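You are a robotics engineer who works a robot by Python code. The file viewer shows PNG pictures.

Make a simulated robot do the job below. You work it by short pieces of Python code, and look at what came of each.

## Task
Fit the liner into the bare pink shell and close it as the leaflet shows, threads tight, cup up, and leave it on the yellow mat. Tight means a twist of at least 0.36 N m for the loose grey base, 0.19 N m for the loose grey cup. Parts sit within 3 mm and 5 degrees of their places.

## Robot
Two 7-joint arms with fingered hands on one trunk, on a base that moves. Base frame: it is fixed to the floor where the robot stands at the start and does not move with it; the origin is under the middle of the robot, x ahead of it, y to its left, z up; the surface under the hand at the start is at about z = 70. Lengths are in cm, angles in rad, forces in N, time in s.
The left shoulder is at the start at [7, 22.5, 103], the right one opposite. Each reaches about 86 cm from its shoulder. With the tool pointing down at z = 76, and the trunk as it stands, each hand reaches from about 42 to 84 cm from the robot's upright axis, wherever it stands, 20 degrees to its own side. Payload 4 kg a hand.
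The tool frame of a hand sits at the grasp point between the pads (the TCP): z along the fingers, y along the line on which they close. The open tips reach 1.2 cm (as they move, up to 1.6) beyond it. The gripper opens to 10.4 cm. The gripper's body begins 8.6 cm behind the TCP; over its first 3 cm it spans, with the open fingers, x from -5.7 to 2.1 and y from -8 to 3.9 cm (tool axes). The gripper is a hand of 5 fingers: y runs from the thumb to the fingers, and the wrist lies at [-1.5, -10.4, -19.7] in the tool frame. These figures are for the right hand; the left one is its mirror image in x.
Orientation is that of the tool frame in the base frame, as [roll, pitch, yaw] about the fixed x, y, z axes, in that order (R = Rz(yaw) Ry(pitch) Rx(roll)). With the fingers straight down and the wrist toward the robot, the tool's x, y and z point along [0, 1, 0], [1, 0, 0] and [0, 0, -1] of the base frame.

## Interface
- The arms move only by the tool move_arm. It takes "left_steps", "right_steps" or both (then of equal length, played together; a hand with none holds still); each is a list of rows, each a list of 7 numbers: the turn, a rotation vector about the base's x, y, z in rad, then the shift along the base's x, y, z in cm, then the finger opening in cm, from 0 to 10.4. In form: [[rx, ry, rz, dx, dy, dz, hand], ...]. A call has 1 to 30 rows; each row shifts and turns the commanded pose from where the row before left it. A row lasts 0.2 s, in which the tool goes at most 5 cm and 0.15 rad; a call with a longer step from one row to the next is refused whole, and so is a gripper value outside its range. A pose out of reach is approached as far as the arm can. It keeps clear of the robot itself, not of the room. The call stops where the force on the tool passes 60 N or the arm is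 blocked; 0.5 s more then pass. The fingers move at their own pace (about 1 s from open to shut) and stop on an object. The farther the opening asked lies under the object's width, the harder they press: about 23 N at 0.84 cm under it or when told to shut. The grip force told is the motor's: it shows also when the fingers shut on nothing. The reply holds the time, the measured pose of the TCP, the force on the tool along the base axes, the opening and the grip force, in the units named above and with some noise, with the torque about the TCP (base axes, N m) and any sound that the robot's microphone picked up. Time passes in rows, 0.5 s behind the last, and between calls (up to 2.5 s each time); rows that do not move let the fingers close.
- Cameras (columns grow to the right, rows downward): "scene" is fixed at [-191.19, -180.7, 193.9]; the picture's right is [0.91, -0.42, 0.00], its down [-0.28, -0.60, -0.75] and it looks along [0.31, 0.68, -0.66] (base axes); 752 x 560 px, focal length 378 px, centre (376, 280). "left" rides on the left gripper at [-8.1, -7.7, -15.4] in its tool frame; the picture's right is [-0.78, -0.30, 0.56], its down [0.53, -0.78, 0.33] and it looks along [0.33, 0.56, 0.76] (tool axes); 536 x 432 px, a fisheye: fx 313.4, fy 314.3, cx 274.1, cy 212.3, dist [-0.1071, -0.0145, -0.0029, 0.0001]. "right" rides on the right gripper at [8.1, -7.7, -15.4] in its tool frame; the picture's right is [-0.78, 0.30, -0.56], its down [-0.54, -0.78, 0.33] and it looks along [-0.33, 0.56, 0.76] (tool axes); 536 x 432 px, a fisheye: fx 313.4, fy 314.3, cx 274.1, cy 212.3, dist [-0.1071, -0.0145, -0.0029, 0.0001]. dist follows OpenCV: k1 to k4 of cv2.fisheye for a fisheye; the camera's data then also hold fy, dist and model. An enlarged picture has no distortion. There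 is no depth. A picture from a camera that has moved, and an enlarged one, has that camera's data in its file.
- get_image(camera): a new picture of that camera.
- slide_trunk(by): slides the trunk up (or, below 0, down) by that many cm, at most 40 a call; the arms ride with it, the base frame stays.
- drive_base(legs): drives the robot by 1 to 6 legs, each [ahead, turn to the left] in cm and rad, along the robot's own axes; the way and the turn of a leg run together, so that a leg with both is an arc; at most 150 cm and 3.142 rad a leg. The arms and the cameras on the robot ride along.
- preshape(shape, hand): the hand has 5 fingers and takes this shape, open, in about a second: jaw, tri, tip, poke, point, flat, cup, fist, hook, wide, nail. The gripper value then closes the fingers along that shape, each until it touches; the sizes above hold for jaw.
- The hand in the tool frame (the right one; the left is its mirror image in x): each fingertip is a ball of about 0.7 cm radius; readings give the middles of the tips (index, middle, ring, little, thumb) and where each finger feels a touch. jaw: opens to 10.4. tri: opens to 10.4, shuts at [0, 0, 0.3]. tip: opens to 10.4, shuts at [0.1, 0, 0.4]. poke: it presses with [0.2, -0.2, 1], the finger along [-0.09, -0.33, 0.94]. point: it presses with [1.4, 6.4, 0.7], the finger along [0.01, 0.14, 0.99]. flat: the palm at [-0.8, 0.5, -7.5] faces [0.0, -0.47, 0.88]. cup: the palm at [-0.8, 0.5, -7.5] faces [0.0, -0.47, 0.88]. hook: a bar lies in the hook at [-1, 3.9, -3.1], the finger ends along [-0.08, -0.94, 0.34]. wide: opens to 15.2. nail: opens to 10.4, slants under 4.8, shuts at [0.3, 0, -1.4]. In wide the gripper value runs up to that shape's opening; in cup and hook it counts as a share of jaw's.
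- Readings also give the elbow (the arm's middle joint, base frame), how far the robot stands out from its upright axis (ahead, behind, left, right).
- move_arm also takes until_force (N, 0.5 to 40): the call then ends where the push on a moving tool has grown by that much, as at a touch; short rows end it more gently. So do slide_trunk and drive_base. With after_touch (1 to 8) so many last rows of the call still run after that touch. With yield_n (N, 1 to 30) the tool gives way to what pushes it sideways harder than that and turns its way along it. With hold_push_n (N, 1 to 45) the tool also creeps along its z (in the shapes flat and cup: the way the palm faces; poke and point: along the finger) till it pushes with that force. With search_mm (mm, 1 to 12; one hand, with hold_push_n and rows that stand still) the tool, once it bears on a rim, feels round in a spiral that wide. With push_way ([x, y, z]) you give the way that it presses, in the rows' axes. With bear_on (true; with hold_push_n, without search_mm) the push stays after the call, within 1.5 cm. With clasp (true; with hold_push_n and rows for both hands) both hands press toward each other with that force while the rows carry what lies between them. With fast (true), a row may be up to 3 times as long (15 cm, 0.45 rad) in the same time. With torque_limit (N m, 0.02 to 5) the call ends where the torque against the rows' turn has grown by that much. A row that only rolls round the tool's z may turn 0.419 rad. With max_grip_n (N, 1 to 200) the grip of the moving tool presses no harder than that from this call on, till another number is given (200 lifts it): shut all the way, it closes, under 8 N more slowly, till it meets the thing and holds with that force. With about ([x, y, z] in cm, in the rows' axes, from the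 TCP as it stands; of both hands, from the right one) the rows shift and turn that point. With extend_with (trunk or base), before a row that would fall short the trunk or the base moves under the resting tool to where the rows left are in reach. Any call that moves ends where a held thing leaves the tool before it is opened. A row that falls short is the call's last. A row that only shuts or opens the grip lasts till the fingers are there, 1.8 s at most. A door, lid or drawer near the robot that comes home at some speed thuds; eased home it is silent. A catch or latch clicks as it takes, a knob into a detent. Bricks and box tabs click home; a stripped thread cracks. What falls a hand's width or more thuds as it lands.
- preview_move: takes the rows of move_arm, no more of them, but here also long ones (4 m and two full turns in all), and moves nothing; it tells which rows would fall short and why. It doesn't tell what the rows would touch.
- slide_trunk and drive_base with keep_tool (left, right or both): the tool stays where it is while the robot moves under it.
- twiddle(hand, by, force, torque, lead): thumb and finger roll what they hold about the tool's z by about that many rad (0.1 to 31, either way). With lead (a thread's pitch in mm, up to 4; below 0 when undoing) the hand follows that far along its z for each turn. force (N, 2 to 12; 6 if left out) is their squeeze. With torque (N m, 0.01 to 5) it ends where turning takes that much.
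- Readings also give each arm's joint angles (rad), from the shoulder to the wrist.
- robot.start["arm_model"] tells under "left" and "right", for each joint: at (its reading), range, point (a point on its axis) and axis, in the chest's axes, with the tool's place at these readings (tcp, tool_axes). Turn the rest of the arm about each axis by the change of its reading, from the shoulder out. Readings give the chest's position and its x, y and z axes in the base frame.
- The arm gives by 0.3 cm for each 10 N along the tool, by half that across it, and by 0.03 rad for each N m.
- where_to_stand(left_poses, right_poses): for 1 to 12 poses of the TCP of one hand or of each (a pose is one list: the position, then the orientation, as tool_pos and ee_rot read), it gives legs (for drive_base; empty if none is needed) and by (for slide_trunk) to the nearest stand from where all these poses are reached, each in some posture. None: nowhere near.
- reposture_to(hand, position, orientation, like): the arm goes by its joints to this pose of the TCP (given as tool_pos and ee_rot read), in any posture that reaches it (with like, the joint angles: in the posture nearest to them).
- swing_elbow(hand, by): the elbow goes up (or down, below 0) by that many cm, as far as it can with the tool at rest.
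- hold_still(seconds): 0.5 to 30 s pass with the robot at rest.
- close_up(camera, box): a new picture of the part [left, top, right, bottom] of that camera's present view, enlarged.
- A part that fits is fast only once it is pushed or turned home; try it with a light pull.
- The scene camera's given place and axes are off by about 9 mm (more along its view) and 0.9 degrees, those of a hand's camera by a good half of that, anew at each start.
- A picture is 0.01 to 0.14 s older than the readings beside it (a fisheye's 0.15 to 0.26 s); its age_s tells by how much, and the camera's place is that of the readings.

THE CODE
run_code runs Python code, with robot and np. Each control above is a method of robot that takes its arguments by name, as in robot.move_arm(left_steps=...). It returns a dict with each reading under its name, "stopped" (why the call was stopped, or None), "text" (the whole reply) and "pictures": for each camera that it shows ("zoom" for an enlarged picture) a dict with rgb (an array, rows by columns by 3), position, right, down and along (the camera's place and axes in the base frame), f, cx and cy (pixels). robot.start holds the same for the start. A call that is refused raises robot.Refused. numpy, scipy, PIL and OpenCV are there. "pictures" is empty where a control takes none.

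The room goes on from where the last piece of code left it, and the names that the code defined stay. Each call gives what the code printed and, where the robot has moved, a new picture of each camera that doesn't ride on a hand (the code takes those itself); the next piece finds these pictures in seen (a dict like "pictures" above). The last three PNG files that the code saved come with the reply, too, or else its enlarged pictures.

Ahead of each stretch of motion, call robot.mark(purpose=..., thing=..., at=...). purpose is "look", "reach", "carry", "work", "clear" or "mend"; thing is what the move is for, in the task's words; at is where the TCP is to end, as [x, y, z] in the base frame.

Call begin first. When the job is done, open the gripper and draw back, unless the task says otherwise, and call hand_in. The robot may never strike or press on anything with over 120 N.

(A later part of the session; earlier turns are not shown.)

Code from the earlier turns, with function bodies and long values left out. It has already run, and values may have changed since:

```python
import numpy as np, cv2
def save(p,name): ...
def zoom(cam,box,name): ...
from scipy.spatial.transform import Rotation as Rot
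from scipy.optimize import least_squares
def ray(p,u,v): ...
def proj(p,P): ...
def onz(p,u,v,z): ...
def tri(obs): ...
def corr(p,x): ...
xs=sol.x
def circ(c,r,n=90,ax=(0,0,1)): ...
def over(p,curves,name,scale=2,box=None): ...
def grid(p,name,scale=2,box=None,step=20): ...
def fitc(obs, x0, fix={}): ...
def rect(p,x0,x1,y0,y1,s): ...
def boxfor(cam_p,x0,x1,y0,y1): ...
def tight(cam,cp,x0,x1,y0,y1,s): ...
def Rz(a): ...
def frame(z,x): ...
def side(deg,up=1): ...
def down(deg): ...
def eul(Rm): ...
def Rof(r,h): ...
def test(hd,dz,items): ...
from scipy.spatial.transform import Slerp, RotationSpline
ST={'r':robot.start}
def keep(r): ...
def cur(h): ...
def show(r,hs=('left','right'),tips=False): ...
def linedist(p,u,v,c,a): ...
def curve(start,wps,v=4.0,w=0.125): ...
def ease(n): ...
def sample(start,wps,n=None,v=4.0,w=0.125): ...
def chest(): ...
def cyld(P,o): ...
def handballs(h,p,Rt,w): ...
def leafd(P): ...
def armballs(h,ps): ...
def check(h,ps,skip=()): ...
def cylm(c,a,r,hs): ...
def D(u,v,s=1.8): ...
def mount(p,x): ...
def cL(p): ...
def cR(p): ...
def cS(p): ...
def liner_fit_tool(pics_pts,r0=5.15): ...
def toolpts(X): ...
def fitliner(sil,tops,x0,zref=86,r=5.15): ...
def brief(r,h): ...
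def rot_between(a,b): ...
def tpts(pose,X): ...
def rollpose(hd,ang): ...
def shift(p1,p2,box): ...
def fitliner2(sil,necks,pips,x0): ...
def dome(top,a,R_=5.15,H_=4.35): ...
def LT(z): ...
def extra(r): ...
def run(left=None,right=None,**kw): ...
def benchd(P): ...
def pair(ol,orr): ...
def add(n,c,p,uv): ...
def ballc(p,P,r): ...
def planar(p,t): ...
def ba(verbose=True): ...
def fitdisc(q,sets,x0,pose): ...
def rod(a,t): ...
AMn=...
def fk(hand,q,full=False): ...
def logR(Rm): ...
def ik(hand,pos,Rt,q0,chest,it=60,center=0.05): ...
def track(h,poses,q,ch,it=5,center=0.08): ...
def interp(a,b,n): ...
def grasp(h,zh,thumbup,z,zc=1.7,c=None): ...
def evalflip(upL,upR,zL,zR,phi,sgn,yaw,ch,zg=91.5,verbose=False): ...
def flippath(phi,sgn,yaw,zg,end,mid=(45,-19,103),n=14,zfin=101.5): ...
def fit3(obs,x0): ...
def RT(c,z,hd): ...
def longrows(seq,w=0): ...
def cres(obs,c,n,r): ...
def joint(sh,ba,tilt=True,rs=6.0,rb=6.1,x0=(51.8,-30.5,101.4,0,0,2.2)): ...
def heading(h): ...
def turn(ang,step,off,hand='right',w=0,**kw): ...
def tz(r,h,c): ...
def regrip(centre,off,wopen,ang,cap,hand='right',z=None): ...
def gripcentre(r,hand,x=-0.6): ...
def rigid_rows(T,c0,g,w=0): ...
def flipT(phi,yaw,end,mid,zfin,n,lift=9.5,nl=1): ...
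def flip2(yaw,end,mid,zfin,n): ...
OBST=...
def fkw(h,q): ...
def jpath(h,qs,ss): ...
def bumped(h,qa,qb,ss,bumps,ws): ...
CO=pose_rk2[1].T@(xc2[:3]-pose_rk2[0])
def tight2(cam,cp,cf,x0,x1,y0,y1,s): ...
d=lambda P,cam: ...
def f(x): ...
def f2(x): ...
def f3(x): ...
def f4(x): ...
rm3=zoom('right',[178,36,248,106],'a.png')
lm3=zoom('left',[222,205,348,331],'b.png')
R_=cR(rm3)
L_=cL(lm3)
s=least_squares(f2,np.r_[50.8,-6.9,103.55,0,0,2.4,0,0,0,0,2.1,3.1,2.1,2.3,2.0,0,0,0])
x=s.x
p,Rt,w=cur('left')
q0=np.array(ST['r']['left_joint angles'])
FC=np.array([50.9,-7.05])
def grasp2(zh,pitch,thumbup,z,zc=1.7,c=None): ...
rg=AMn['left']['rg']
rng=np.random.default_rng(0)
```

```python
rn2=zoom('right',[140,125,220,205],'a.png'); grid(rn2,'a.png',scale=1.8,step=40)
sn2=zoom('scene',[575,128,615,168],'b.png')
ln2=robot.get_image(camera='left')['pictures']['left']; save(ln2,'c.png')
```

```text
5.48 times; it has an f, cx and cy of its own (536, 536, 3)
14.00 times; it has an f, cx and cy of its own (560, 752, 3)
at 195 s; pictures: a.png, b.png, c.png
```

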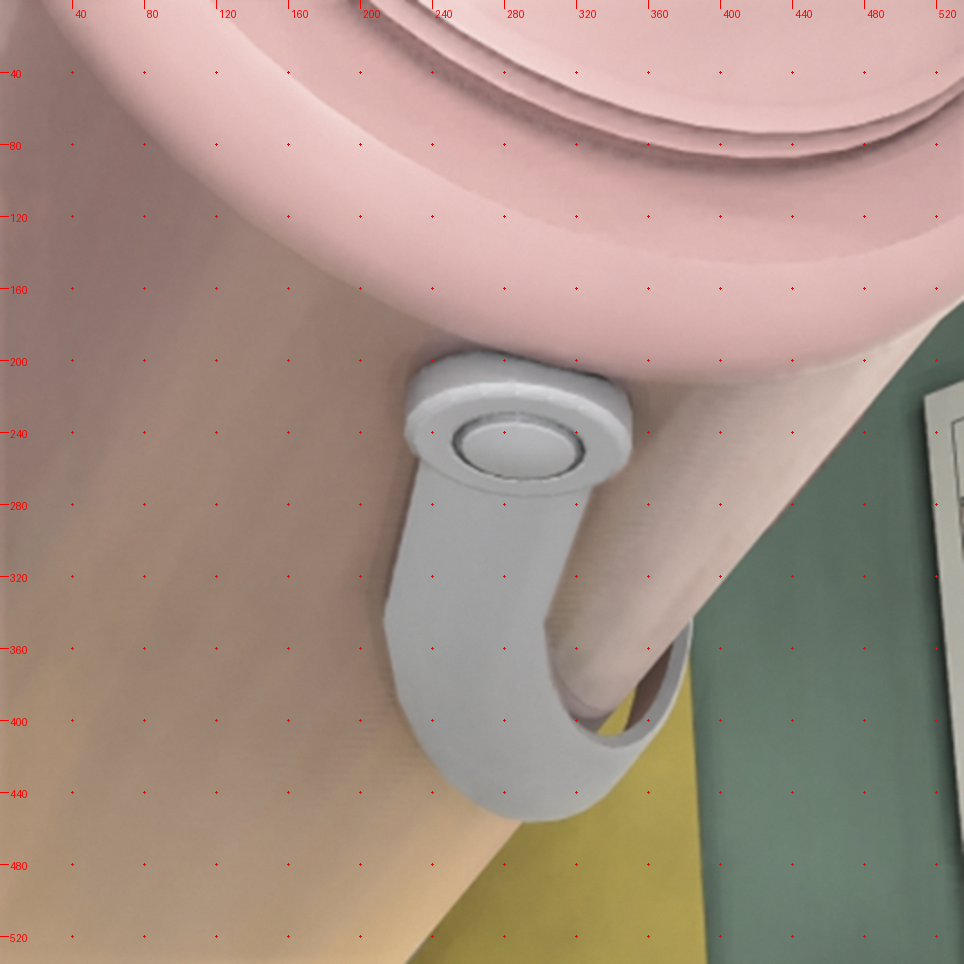

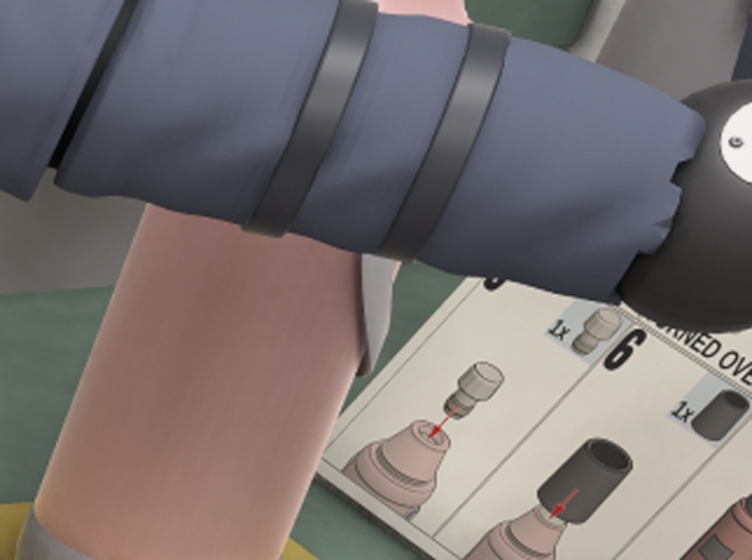

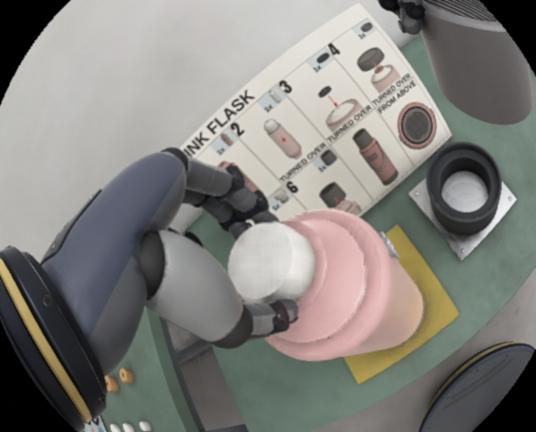

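```python
Rn=cR(rn2)
def oncyl(p,u,v,r,far=False):
    o,dd=ray(p,u,v); a=dd[:2]@dd[:2]; b=2*(o[:2]-FC)@dd[:2]; c=(o[:2]-FC)@(o[:2]-FC)-r*r; q=b*b-4*a*c
    if q<0: t=-b/2/a
    else: t=(-b+(1 if far else -1)*np.sqrt(q))/2/a
    return o+dd*t
pv=oncyl(Rn,*D(519,450),6.95); print('pivot',pv.round(1),np.degrees(np.arctan2(*(pv[:2]-FC)[::-1])).round(0), tri([(Rn,*D(519,450)),(cL(ln2),392,243)]))
pa=np.arctan2(*(pv[:2]-FC)[::-1]); ua=np.array([np.cos(pa),np.sin(pa),0]); fa=np.array([-np.sin(pa),np.cos(pa),0])
def bail(x,e,n=200):
    al,Ls,Rb,Rc=x; dn=fa*np.sin(al)-np.array([0,0,np.cos(al)]); nn=np.cross(ua,dn); nn*=np.sign(nn[2]); c=np.array([*FC,pv[2]])
    t=np.linspace(0,np.pi,n); P=[c+ua*Rb+dn*s_ for s_ in np.linspace(0,Ls,30)]+list(c+dn*Ls+np.outer(np.cos(t),ua)*Rb+np.outer(np.sin(t),dn)*Rc)+[c-ua*Rb+dn*s_ for s_ in np.linspace(Ls,0,30)]
    return np.array(P)+nn*e
up_=[(592,490),(565,560),(545,622),(552,680),(575,725),(610,748),(655,730),(682,680),(692,625)]; lo_=[(419,465),(400,550),(385,622),(397,697),(430,760),(480,805),(535,822),(590,805),(630,770)]
def g(x):
    o=[]
    for P,e in ((up_,x[4]),(lo_,-x[4])):
        uv=proj(Rn,bail(x[:4],e,600))
        for u,v in P: o.append(np.linalg.norm(uv-D(u,v),axis=1).min())
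    return o+[(x[2]-6.6)*20,(x[3]-6.6)*5]
s=least_squares(g,[0.55,5,6.6,6.6,0.8],diff_step=1e-2); print(s.x.round(2),np.abs(s.fun).max()); BX=s.x
BL=np.vstack([bail(BX[:4],e,40) for e in(-BX[4],0,BX[4])]); print('apex',BL[BL[:,2].argmin()].round(1), np.degrees(np.arctan2(fa[1],fa[0])))
over(Rn,[bail(BX[:4],BX[4]),bail(BX[:4],-BX[4])],'a.png',scale=1.5); over(cS(corr(sn2,xs)),[bail(BX[:4],BX[4]),bail(BX[:4],-BX[4]),circ([*FC,70.3],6.1)],'b.png',scale=1.2)
```

```text
pivot [ 48.6 -13.6  97.7] -109.0 (array([ 48.64, -13.44,  97.32]), [0.12, 0.12])
[ 0.34 18.22  7.51  8.73  0.84] 35.57184804098327
apex [ 58.6 -10.1  72. ] -19.24755962902027
at 195 s; pictures: a.png, b.png
```

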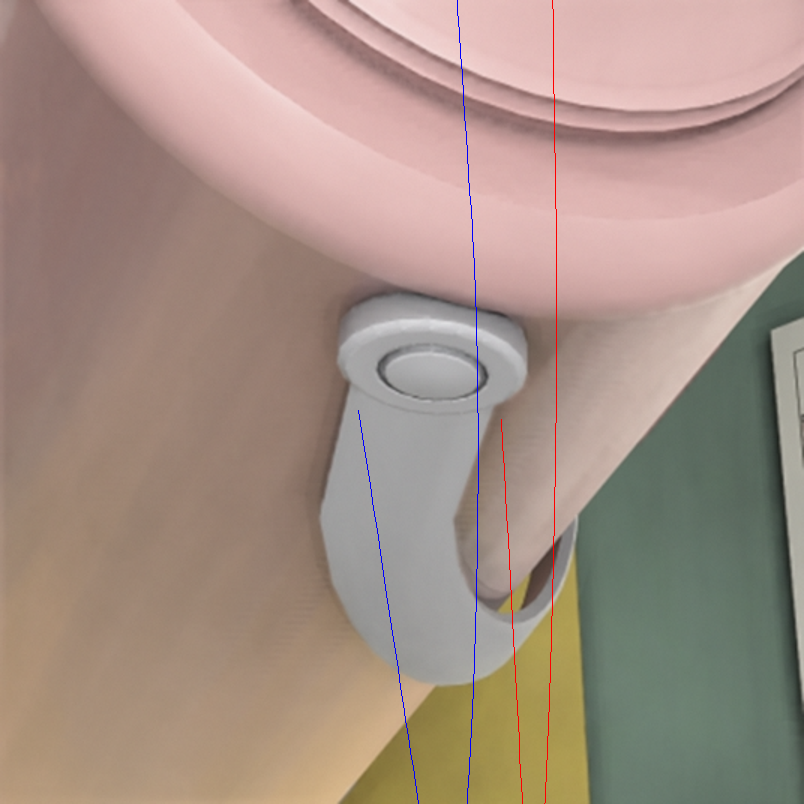

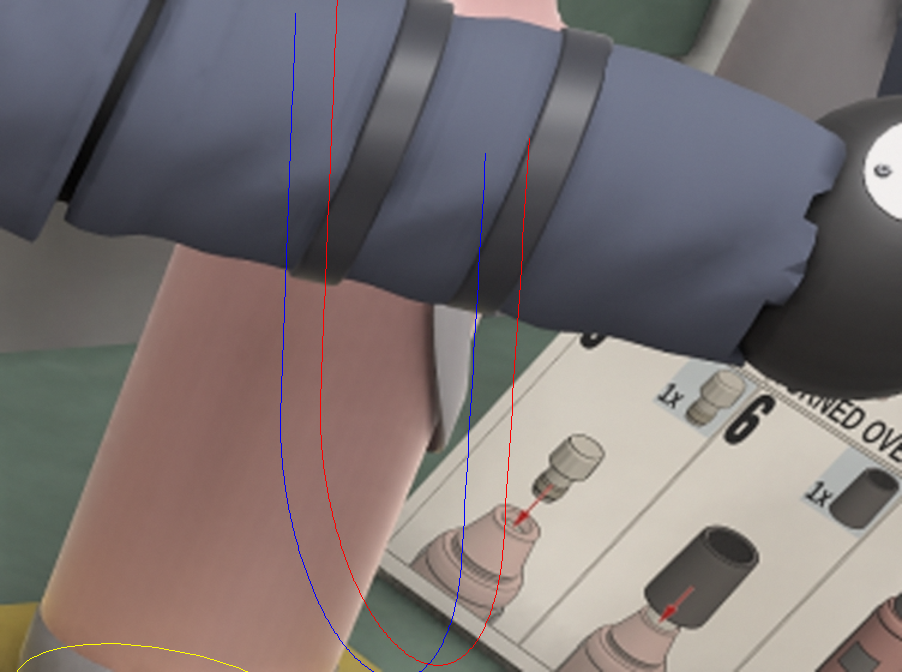

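```python
def azz(P): return (round(float(np.degrees(np.arctan2(*(P[:2]-FC)[::-1])))),round(float(P[2]),1),round(float(np.linalg.norm(P[:2]-FC)),1))
for r_ in (6.6,7.0):
    print('up',[azz(oncyl(Rn,*D(u,v),r_)) for u,v in up_]); print('lo',[azz(oncyl(Rn,*D(u,v),r_)) for u,v in lo_])
Sn=cS(corr(sn2,xs))
print([azz(oncyl(Sn,u,v,6.7)) for u,v in [(361,258),(361,300),(364,340),(368,376),(378,350),(390,310),(393,262)]])
print(azz(oncyl(Rn,*D(410,960),6.0)),azz(oncyl(Rn,*D(900,360),6.0)))
print(tri([(Rn,*D(560,820)),(Sn,368,376)]))
```

```text
up [(-99, 96.5, 6.6), (-97, 94.8, 6.6), (-95, 93.2, 6.6), (-89, 91.4, 6.6), (-81, 89.6, 6.6), (-70, 87.7, 6.6), (-58, 86.6, 6.6), (-65, 89.4, 6.6), (-74, 92.1, 6.6)]
lo [(-115, 96.3, 6.6), (-112, 94.5, 6.6), (-110, 92.7, 6.6), (-104, 90.9, 6.6), (-96, 89.0, 6.6), (-86, 87.2, 6.6), (-74, 85.5, 6.6), (-59, 84.0, 6.6), (-52, 84.1, 6.7)]
up [(-102, 97.2, 7.0), (-100, 95.6, 7.0), (-98, 94.0, 7.0), (-93, 92.4, 7.0), (-86, 90.8, 7.0), (-78, 89.4, 7.0), (-72, 89.4, 7.0), (-75, 91.4, 7.0), (-81, 93.5, 7.0)]
lo [(-116, 96.9, 7.0), (-114, 95.1, 7.0), (-111, 93.5, 7.0), (-106, 91.7, 7.0), (-99, 90.0, 7.0), (-90, 88.3, 7.0), (-80, 87.1, 7.0), (-72, 86.8, 7.0), (-70, 87.8, 7.0)]
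[(-107, 90.7, 6.7), (-98, 88.5, 6.7), (-87, 86.2, 6.7), (-69, 83.9, 6.7), (-70, 85.2, 6.7), (-75, 87.5, 6.7), (-89, 90.2, 6.7)]
(-60, 76.2, 6.0) (-58, 96.4, 6.0)
(array([ 53.98, -12.78,  83.55]), [0.05, 0.05])
at 195 s; pictures: none, as the robot has not moved
```

```python
OBST['flask']=(FC,6.1,69,99); OBST['neck']=(FC,4.6,99,101.5); OBST['mouth']=(FC,3.5,101.5,103.7); OBST['stopper']=(FC,2.7,103.7,106.2); OBST['pivot']=(FC+6.2*np.array([np.cos(1.24),np.sin(1.24)]),1.0,96,98.5)
p,Rt,w=cur('left')
zh=-97; hor=np.array([np.cos(np.radians(zh)),np.sin(np.radians(zh)),0]); F3=np.array([*FC,0])
gL,RgL=grasp2(zh,24,True,91.3,zc=1.6)
def Rp(zh_,pit): return grasp2(zh_,pit,True,90)[1]
wA=[(p+[0,0,2.2],Rt,7.5),(F3-hor*3.0+[0,0,109.3],Rp(-110,78),9)]
rowsA,psA=sample((p,Rt,7.5),wA,v=2.2); check('left',psA)
wB=[(F3-hor*6.0+[0,0,104],Rp(-104,55),15.2),(F3-hor*5.5+[0,0,95.5],Rp(-99,33),15.2),(gL,RgL,15.2)]
rowsB,psB=sample((psA[-1][0],psA[-1][1],15.2),wB,v=3.0); oB=check('left',psA+psB)
for o in oB: print(o[2].round(2),o[4].round(0),np.round(o[3],2))
pv_=robot.preview_move(left_steps=[[*q[:6],7.5] for q in rowsA+rowsB]); print(pv_['text'])
pr,Rr_,_=cur('right'); qr=np.array(ST['r']['right_joint angles'])
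for rng_ in (range(45,200,15),range(45,-260,-15)):
    q=qr.copy()
    for hd in rng_:
        Rm=down(hd); q,e,el,wr=ik('right',np.array([*FC,107.5])-Rm@CO,Rm,q,chest(),it=40,center=0.03); print(hd,q.round(2),np.round(e,2),el.round(0))
        if e[0]>1: break
```

```text
left 3 rows; clear {'flask': (5.1, 0, 0), 'neck': (2.6, 0, 0), 'mouth': (0.7, 0, 0), 'stopper': (0.8, 0, 0), 'pivot': (7.4, 0, 4)} maxerr [0. 0.] q end [ 1.96  0.94 -1.52  2.12 -1.74  1.37 -1.82] elb [ 42.15  35.09 121.84]
left 13 rows; clear {'flask': (1.2, 13, 0), 'neck': (2.6, 0, 0), 'mouth': (0.7, 0, 0), 'stopper': (0.8, 0, 0), 'pivot': (0.9, 13, 8)} maxerr [0. 0.] q end [ 0.13  0.95 -0.43  2.19 -2.46  0.5  -1.59] elb [28.42 41.31 94.3 ]
[ 1.8   0.77 -1.47  2.12 -1.94  1.53 -1.8 ] [ 45.  29. 120.] [0. 0.]
[ 1.92  0.76 -1.56  2.1  -1.87  1.48 -1.79] [ 45.  30. 123.] [0. 0.]
[ 1.96  0.84 -1.55  2.1  -1.79  1.42 -1.8 ] [ 43.  32. 123.] [0. 0.]
[ 1.96  0.94 -1.52  2.12 -1.74  1.37 -1.82] [ 42.  35. 122.] [0. 0.]
[ 1.96  0.94 -1.52  2.12 -1.74  1.37 -1.82] [ 42.  35. 122.] [0. 0.]
[ 1.92  1.   -1.51  2.14 -1.75  1.32 -1.81] [ 42.  37. 121.] [0. 0.]
[ 1.84  1.1  -1.47  2.19 -1.77  1.23 -1.78] [ 40.  39. 119.] [0. 0.]
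[ 1.72  1.22 -1.44  2.24 -1.82  1.08 -1.74] [ 38.  42. 116.] [0. 0.]
[ 1.57  1.3  -1.42  2.28 -1.9   0.91 -1.67] [ 36.  44. 114.] [0. 0.]
[ 1.39  1.37 -1.4   2.3  -2.06  0.7  -1.55] [ 34.  45. 113.] [0. 0.]
[ 1.14  1.39 -1.34  2.29 -2.32  0.49 -1.35] [ 33.  46. 111.] [0. 0.]
[ 0.71  1.34 -1.04  2.25 -2.6   0.38 -1.15] [ 33.  46. 108.] [0. 0.]
[ 0.3   1.14 -0.64  2.21 -2.58  0.42 -1.32] [ 31.  44. 100.] [0. 0.]
[ 0.13  0.95 -0.43  2.19 -2.46  0.5  -1.59] [28. 41. 94.] [0. 0.]
every row is in reach
left fingertips at the last pose, as now bent (base frame): [[54.0, -6.6, 91.7], [54.0, -5.8, 90.0], [51.8, 1.4, 91.5], [51.7, 2.4, 90.6], [48.3, -5.5, 91.0]]
45 [ 1.61  0.16 -1.2   1.54  1.45 -1.31  0.23] [0. 0.] [ 28. -39. 116.]
60 [ 1.62  0.15 -1.22  1.44  1.65 -1.29 -0.12] [0. 0.] [ 28. -38. 116.]
75 [ 1.61  0.11 -1.2   1.32  1.8  -1.36 -0.46] [0. 0.] [ 28. -37. 116.]
90 [ 1.62  0.05 -1.19  1.16  1.93 -1.48 -0.77] [0. 0.] [ 29. -35. 116.]
105 [ 1.65 -0.03 -1.21  0.99  2.03 -1.63 -1.07] [0. 0.] [ 30. -33. 117.]
120 [ 1.69 -0.14 -1.26  0.78  2.11 -1.79 -1.37] [0. 0.] [ 31. -29. 118.]
135 [ 1.74 -0.28 -1.31  0.52  2.13 -1.98 -1.7 ] [0. 0.] [ 31. -24. 120.]
150 [ 1.82 -0.4  -1.41  0.03  2.09 -2.01 -2.18] [7.46 0.32] [ 30. -20. 122.]
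45 [ 1.61  0.16 -1.2   1.54  1.45 -1.31  0.23] [0. 0.] [ 28. -39. 116.]
30 [ 1.71  0.17 -1.33  1.6   1.38 -1.28  0.58] [0. 0.] [ 27. -39. 119.]
15 [ 1.81  0.15 -1.43  1.63  1.32 -1.31  0.91] [0. 0.] [ 27. -38. 122.]
0 [ 1.91  0.09 -1.53  1.62  1.31 -1.38  1.21] [0. 0.] [ 27. -36. 125.]
-15 [ 1.99  0.02 -1.61  1.58  1.35 -1.46  1.47] [0. 0.] [ 27. -33. 127.]
-30 [ 2.06 -0.07 -1.68  1.49  1.43 -1.55  1.7 ] [0. 0.] [ 27. -30. 129.]
-45 [ 2.11 -0.16 -1.75  1.38  1.54 -1.64  1.88] [0. 0.] [ 27. -27. 130.]
-60 [ 2.14 -0.25 -1.81  1.24  1.65 -1.74  2.04] [0. 0.] [ 27. -24. 130.]
-75 [ 2.13 -0.34 -1.85  1.07  1.75 -1.84  2.19] [0. 0.] [ 27. -21. 130.]
-90 [ 2.09 -0.4  -1.88  0.88  1.81 -1.97  2.32] [0.99 0.02] [ 28. -19. 128.]
-105 [ 2.07 -0.4  -1.96  0.68  1.94 -2.01  2.45] [4.96 0.13] [ 28. -20. 127.]
at 195 s; pictures: scene
```

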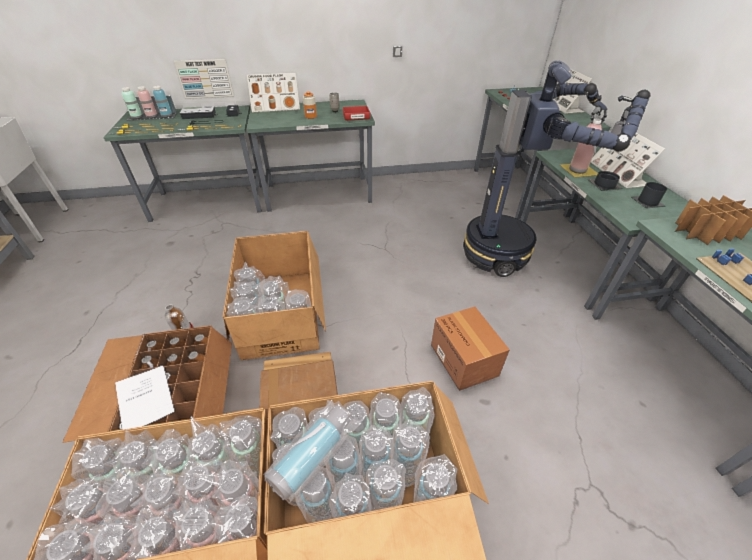

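```python
pr,Rr_,_=cur('right'); H0=112
Rc=down(H0); tgt=np.array([*FC,114.6])-Rc@CO*[1,1,0]
wB=[(F3-hor*6.5+[0,0,104],Rp(-104,55),15.2),(F3-hor*5.5+[0,0,95.5],Rp(-99,33),15.2),(gL,RgL,15.2)]
N=14
rowsB,psB=sample((psA[-1][0],psA[-1][1],15.2),wB,n=N)
wR=[(pr+[0.8,4,3.6],down(62),0),(np.array([49.9,-14,114.9]),down(92),0),(tgt,Rc,0)]
rowsR,psR=sample((pr,Rr_,0),wR,n=N)
oL=check('left',psB); oR=check('right',[(a,b,9.3) for a,b,c in psR]); print(pair(oL,oR))
cupd=[round(float((cyld(o[0],(a[0][:2],4.9,a[0][2]-7,a[0][2]+1.2))-o[1]).min()),1) for o,a in zip(oL,psR)]; print('cup-left',cupd)
print([ (round(float(np.linalg.norm(a[0][:2]-FC)),1),round(float(a[0][2]-7),1)) for a in psR])
print(np.linalg.norm(np.array(rowsB)[:,:3],axis=1).max(),np.linalg.norm(np.array(rowsR)[:,:3],axis=1).max(),np.linalg.norm(np.array(rowsR)[:,3:6],axis=1).max())
pv_=robot.preview_move(right_steps=rowsR); print(pv_['text'])
ok='every row' in pv_['text'] and min(pair(oL,oR))>1.5 and min(cupd)>1.5
if ok:
    robot.mark(purpose='clear',thing='stopper',at=[float(v) for v in psA[-1][0]])
    rowsA,psA=sample((p,Rt,7.5),wA,n=4)
    r=run(left=[[0]*6+[7.0]]+rowsA); brief(r,'left')
    if not r['stopped']:
        robot.mark(purpose='reach',thing='flask',at=[float(v) for v in gL])
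        r=keep(robot.preshape(shape='wide',hand='left')); brief(r,'left')
        pl,Rl,_=cur('left'); rowsB,psB=sample((pl,Rl,15.2),wB,n=N)
        robot.mark(purpose='carry',thing='cup',at=[float(v) for v in tgt])
        r=run(left=rowsB,right=rowsR); brief(r,'left'); brief(r,'right'); print(r['left_joint angles'],r['right_joint angles'])
        lo1=robot.get_image(camera='left')['pictures']['left']; save(lo1,'a.png')
        ro1=robot.get_image(camera='right')['pictures']['right']; save(ro1,'b.png')
        so1=zoom('scene',[560,90,640,185],'c.png')
```

```text
left 14 rows; clear {'flask': (1.2, 14, 0), 'neck': (4.2, 8, 3), 'mouth': (5.2, 6, 3), 'stopper': (5.2, 2, 3), 'pivot': (0.9, 14, 8)} maxerr [0. 0.] q end [ 0.09  0.9  -0.37  2.19 -2.4   0.54 -1.68] elb [27.57 40.61 92.96]
right 14 rows; clear {'stopper': (7.7, 12, 4)} maxerr [0. 0.] q end [ 1.81 -0.15 -1.19  0.71  2.13 -1.82 -1.22] elb [ 29.83 -28.46 122.36]
[16.8, 16.9, 17.1, 17.3, 17.0, 16.3, 15.3, 14.3, 13.4, 12.7, 11.8, 11.2, 10.2, 9.4, 9.2]
cup-left [18.1, 18.2, 18.2, 18.0, 17.4, 16.5, 15.3, 14.1, 13.1, 12.6, 12.7, 12.0, 9.9, 7.7, 6.7]
[(21.5, 103.0), (21.1, 103.6), (20.1, 104.7), (18.8, 105.9), (17.4, 106.6), (15.7, 107.0), (13.9, 107.3), (11.9, 107.6), (9.9, 107.8), (8.0, 107.9), (6.1, 107.9), (4.2, 107.9), (2.3, 107.8), (0.9, 107.7), (0.5, 107.6)]
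0.079645686846116 0.09440304484792114 2.0079994315126934
every row is in reach
right fingertips at the last pose, as now bent (base frame): [[47.8, -2.2, 114.2], [49.5, -1.9, 114.1], [51.2, -1.7, 114.5], [52.5, -0.8, 116.1], [52.4, -12.0, 114.3]]
left pos [51.2, -4.17, 109.17] F None [0.1, 0.3, -0.2] T [-0.02, 0.0, -0.03] w 9.01 g 0.1 stop None
    tips [[-0.92, 5.23, 0.4], [0.93, 5.17, 0.41], [2.52, -0.65, -5.46], [3.63, -0.81, -6.24], [-0.02, -5.2, 0.27]]
    touch None
left pos [51.22, -4.18, 109.14] F None [0.5, -0.3, -1.2] T [-0.03, 0.0, -0.01] w 14.89 g 0.0 stop None
    tips [[-0.62, 8.18, -1.43], [1.07, 8.0, -1.1], [2.8, 7.65, -1.37], [4.6, 6.94, -2.82], [0.13, -8.29, -1.34]]
    touch None
left pos [51.44, -5.48, 91.35] F None [1.0, 0.1, -1.0] T [0.02, -0.01, 0.0] w 15.16 g 0.1 stop None
    tips [[-0.59, 8.28, -1.37], [1.12, 8.23, -1.28], [2.79, 8.42, -1.68], [4.5, 7.59, -3.59], [0.02, -8.39, -1.5]]
    touch None
right pos [50.31, -6.95, 114.7] F None [-0.1, 0.3, -1.8] T [0.01, -0.01, 0.0] w 9.33 g 12.8 stop None
    tips [[0.63, 5.36, 0.39], [-1.03, 4.98, 0.47], [-2.7, 4.61, 0.11], [-4.19, 4.92, -1.5], [-0.02, -5.45, 0.26]]
    touch [[0.59, 4.28, -0.94], [-1.04, 4.53, 0.52], [-2.59, 4.06, 0.12], None, [-0.06, -4.68, -0.83]]
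[0.478, 1.171, -0.897, 2.192, -2.871, 0.365, -0.984] [1.817, -0.148, -1.199, 0.723, 2.145, -1.81, -1.216]
5.89 times; it has an f, cx and cy of its own (560, 752, 3)
at 202 s; pictures: scene, a.png, b.png, c.png
```

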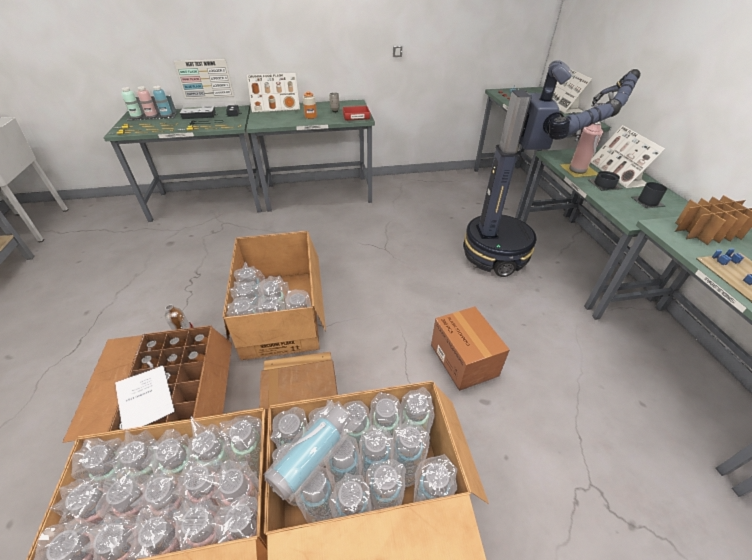

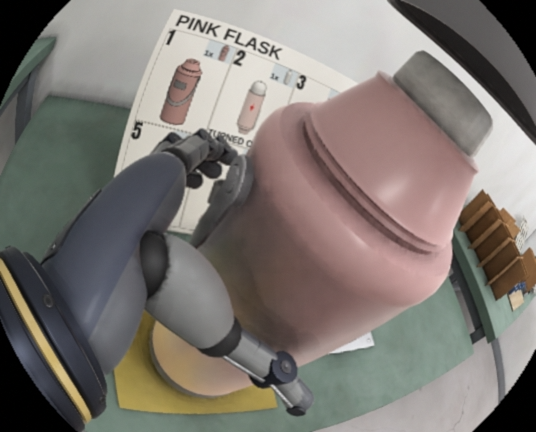

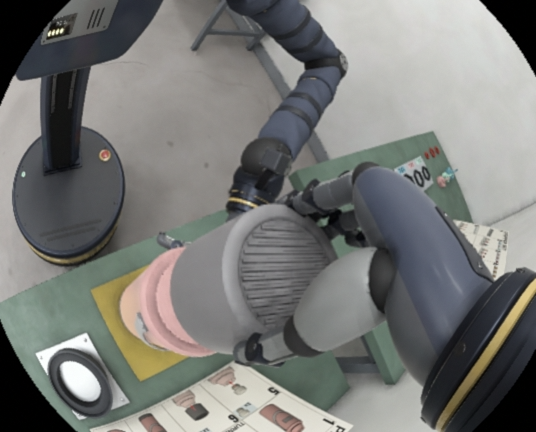

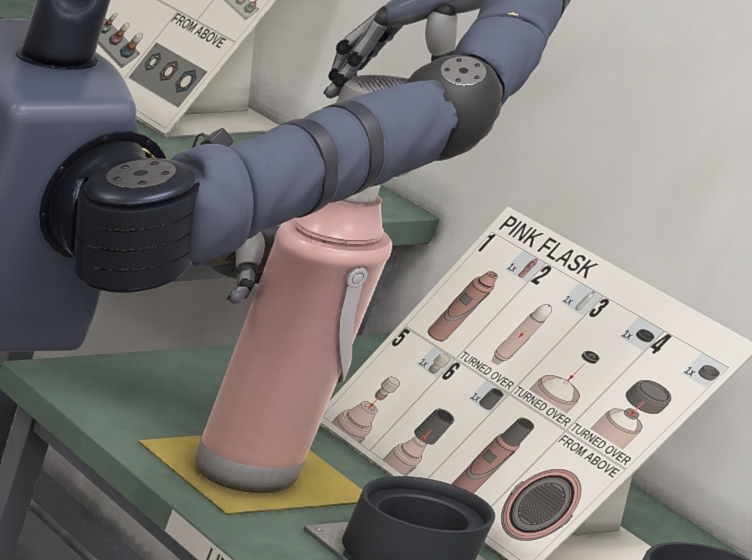

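```python
Lo=cL(lo1); Ro=cR(ro1)
pr,Rr_,_=cur('right'); pl,Rl,_=cur('left'); cc=pr+Rr_@CO
print('cup centre',cc.round(2),'left grip centre',(pl+Rl@[0,0,0]).round(2))
cv=[circ([*FC,103.7],3.28),circ([*FC,106.08],2.29),circ([*FC,100.3],4.55),circ([*FC,70.3],6.1),circ([*FC,98.3],6.0),circ([*cc[:2],cc[2]-7.0],4.85)]
over(Lo,cv,'a.png',scale=2); over(Ro,cv,'b.png',scale=3.5,box=[80,180,360,400])
lo2=zoom('left',[290,10,510,260],'c.png'); grid(lo2,'c.png',scale=1.8,step=40)
```

```text
cup centre [ 50.78  -6.94 114.7 ] left grip centre [51.44 -5.48 91.35]
0.72 times; it has an f, cx and cy of its own (536, 536, 3)
at 202 s; pictures: a.png, b.png, c.png
```

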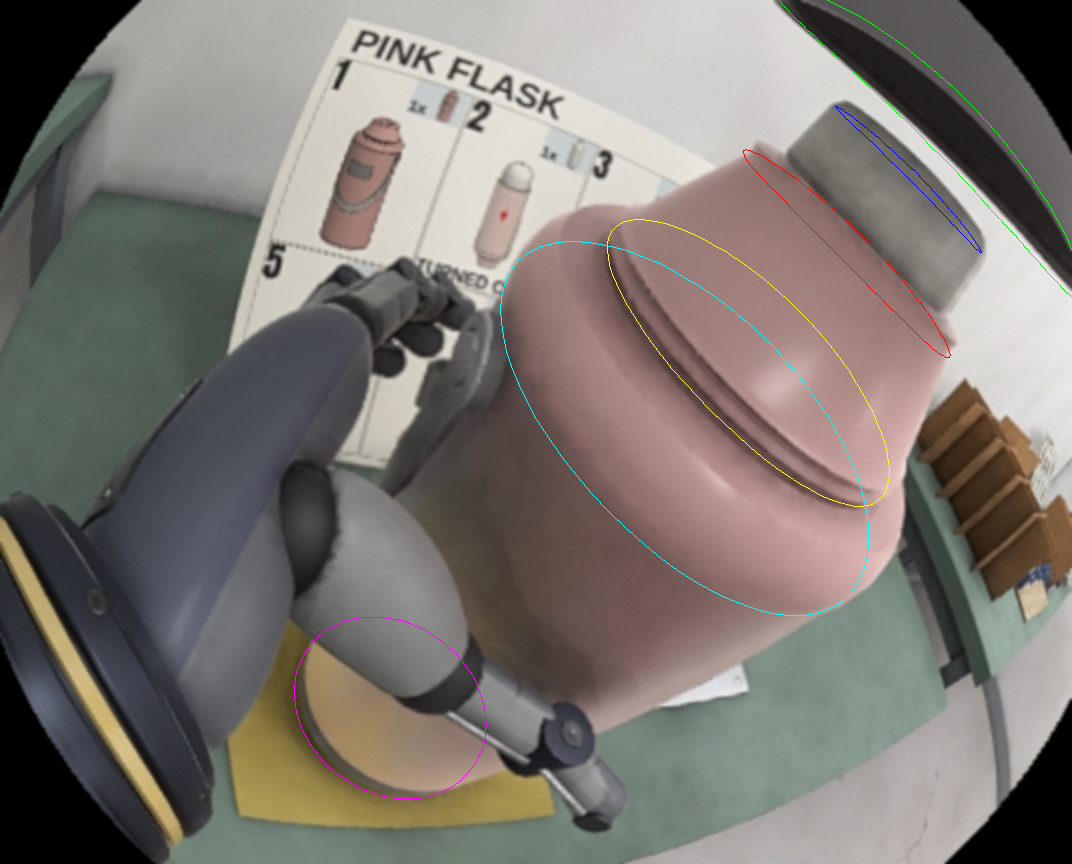

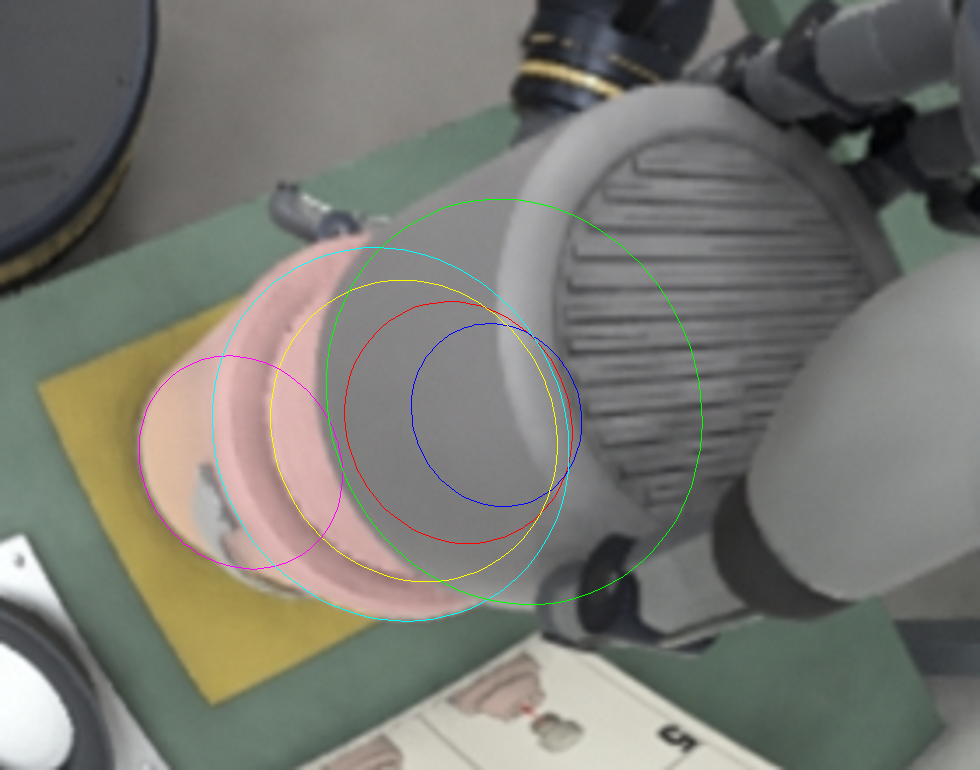

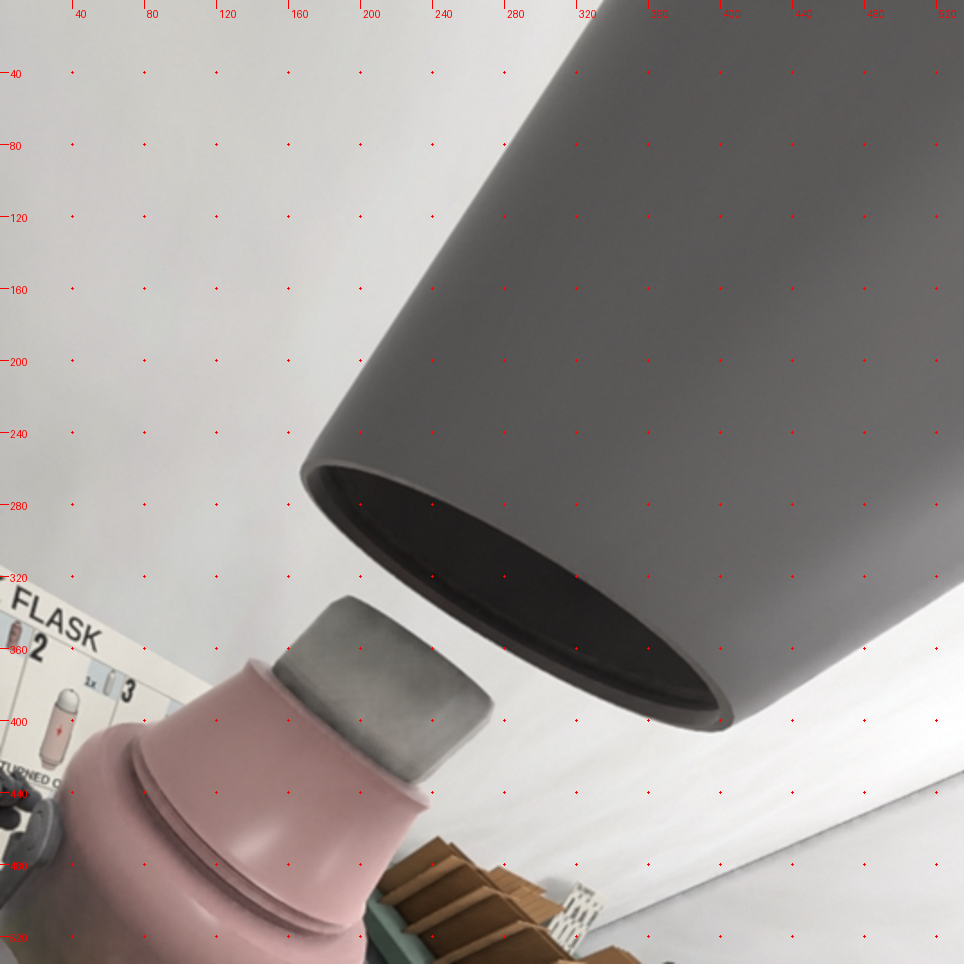

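```python
robot.mark(purpose='reach',thing='flask',at=[float(v) for v in pl])
r=run(left=[[0]*7]*3,max_grip_n=18); brief(r,'left'); brief(r,'right'); print(r.get('left_mean force'))
lo3=zoom('left',[290,10,510,260],'c.png'); grid(lo3,'a.png',scale=1.8,step=40)
ro3=zoom('right',[110,200,300,380],'b.png'); grid(ro3,'b.png',scale=1.8,step=40)
so3=zoom('scene',[560,90,640,185],'c.png')
```

```text
left pos [51.25, -5.4, 91.45] F [0.17, 0.48, 0.31] [-0.2, 1.6, 1.1] T [-0.05, 0.05, -0.06] w 10.63 g 18.0 stop None
    tips [[-0.6, 6.1, 0.18], [1.15, 5.86, 0.46], [2.69, 5.42, 0.05], [4.32, 5.16, -1.52], [-0.16, -6.27, -0.08]]
    touch [[-0.72, 5.41, -0.39], [1.11, 5.41, 0.37], [2.63, 4.98, 0.3], None, [-0.16, -5.93, 0.22]]
right pos [50.27, -6.95, 114.7] F [0.04, 0.1, -0.6] [0.6, 0.4, -1.0] T [-0.01, -0.04, 0.02] w 9.23 g 13.1 stop None
    tips [[0.63, 5.36, 0.39], [-1.03, 4.98, 0.47], [-2.7, 4.61, 0.11], [-4.19, 4.92, -1.5], [-0.1, -5.33, 0.27]]
    touch [[0.58, 4.34, -0.93], [-0.93, 4.43, 0.53], [-2.59, 4.01, 0.09], None, [-0.13, -4.64, -0.87]]
[0.17, 0.48, 0.31]
0.72 times; it has an f, cx and cy of its own (536, 536, 3)
2.06 times; it has an f, cx and cy of its own (536, 536, 3)
5.89 times; it has an f, cx and cy of its own (560, 752, 3)
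at 204 s; pictures: scene, a.png, b.png, c.png
```

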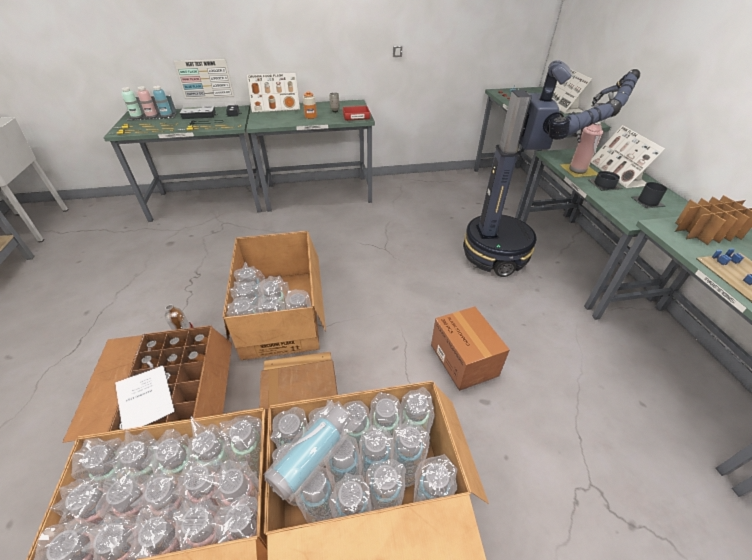

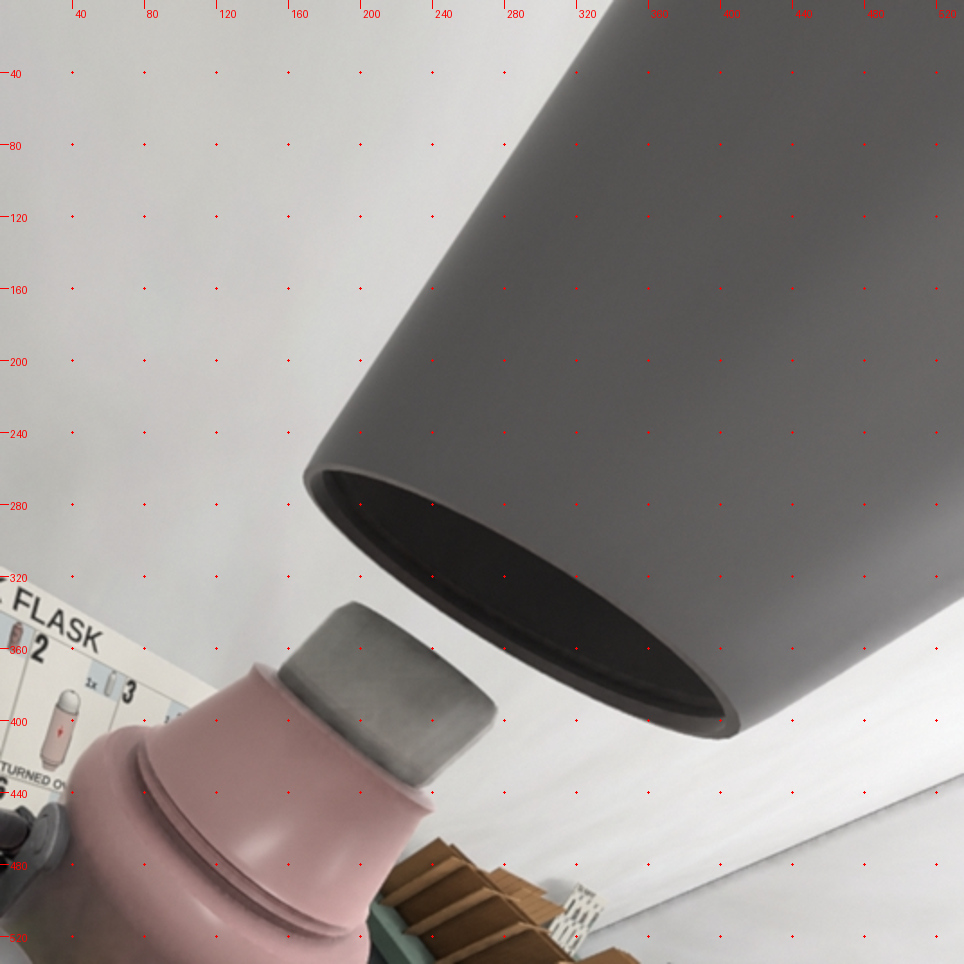

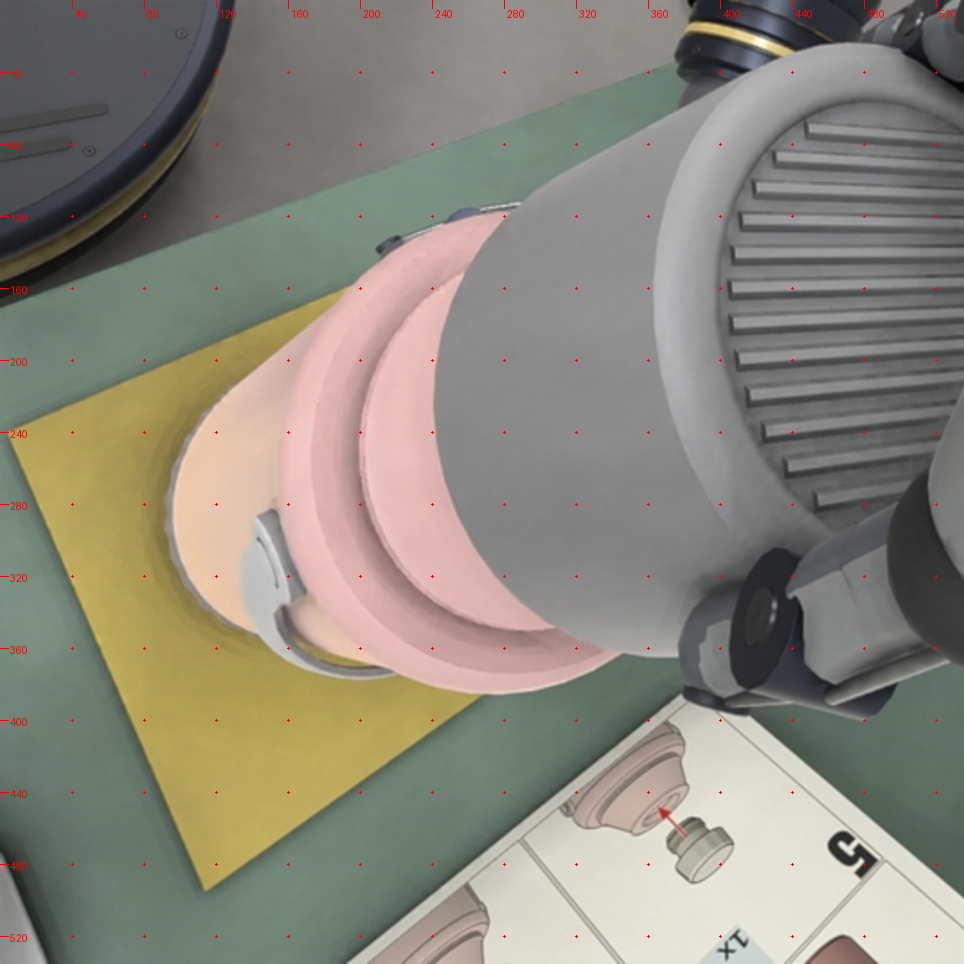

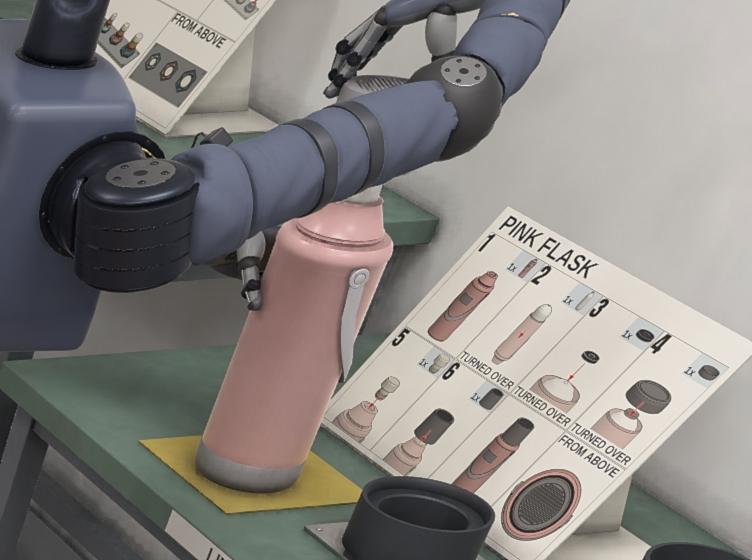

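```python
L_=cL(lo3); R_=cR(ro3); d8=lambda P,cam:[(cam,*D(u,v,1.8)) for u,v in P]
rim=[d8([(303,478),(318,510),(370,562),(450,620),(540,673),(630,714),(690,735),(722,739),(740,728),(320,464),(360,468),(430,492),(520,539),(610,598),(690,664),(730,705)],L_),
     d8([(520,203),(480,250),(448,315),(435,390),(441,460),(465,530),(510,595),(570,638),(640,656)],R_)]
thr=[d8([(146,742),(150,775),(185,825),(250,882),(320,920),(355,924)],L_),d8([(460,277),(415,315),(380,375),(363,450),(372,515),(405,570),(460,613),(520,631),(550,628)],R_)]
def rres(obs,c,n,r):
    C=circ(c,r,1441,ax=n); o=[]
    for p_,u,v in obs:
        oo,dd=ray(p_,u,v); dist=np.linalg.norm(np.cross(C-oo,dd),axis=1); j=dist.argmin(); t=C[(j+1)%1440]-C[j-1 if j else 1439]; m=np.cross(t,dd); m/=np.linalg.norm(m); o.append((C[j]-oo)@m)
    return o
def silh(obs,c,n,r0,k):
    n=np.array(n,float); n/=np.linalg.norm(n); o=[]
    for p_,u,v in obs:
        oo,dd=ray(p_,u,v); ts=np.linspace(3,40,3000); P=oo+np.outer(ts,dd)-c; h=P@n; o.append((np.linalg.norm(P-np.outer(h,n),axis=1)-(r0+k*h)).min())
    return o
sil=[d8([(315,455),(460,235),(612,0),(750,725),(850,665),(963,598)],L_),d8([(560,177),(640,132),(710,93)],R_)]
def g(x):
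    o=[]
    for i in (0,1):
        b=x[12:15]*(1 if i else -1); n=[x[6],x[7],1]
        o+=rres(thr[i],x[:3]+b,[0,0,1],x[8])+rres(rim[i],x[:3]+x[3:6]+b,n,x[9])+silh(sil[i],x[:3]+x[3:6]+b,n,x[9],x[10])
    return o+list(x[12:15]*0.15)+[x[11]]+[(x[9]-4.85)*0.3]
s=least_squares(g,np.r_[*FC,100.7,0,0,7,0,0,4.4,4.85,-0.04,0,0,0,0],diff_step=None,x_scale=0.1); x=s.x
print('thread',x[:3].round(2),'rim rel',x[3:6].round(2),'tilt',np.degrees(x[6:8]).round(2),'r',x[8:11].round(3),'bias',x[12:].round(2),np.std(s.fun).round(3))
cov=np.linalg.pinv(s.jac.T@s.jac)*np.var(s.fun); print(np.sqrt(np.diag(cov)).round(3))
pr,Rr_,_=cur('right'); print('model cup',(pr+Rr_@CO).round(2), Rr_[:,2].round(3))
over(L_,[circ(x[:3]-x[12:],x[8]),circ(x[:3]+x[3:6]-x[12:],x[9],ax=[x[6],x[7],1])],'a.png',scale=1.8); over(R_,[circ(x[:3]+x[12:],x[8]),circ(x[:3]+x[3:6]+x[12:],x[9],ax=[x[6],x[7],1])],'b.png',scale=1.8)
lo4=zoom('left',[300,100,450,262],'c.png')
```

```text
thread [ 50.69  -7.28 100.87] rim rel [-0.15  0.2   6.91] tilt [1.12 2.25] r [ 4.5   4.93 -0.04] bias [ 0.01 -0.08  0.19] 0.027
[0.05 0.03 0.16 0.02 0.02 0.07 0.   0.   0.04 0.05 0.   0.03 0.01 0.1
 0.12]
model cup [ 50.74  -6.94 114.7 ] [-0. -0. -1.]
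2.64 times; it has an f, cx and cy of its own (536, 536, 3)
at 204 s; pictures: a.png, b.png, c.png
```

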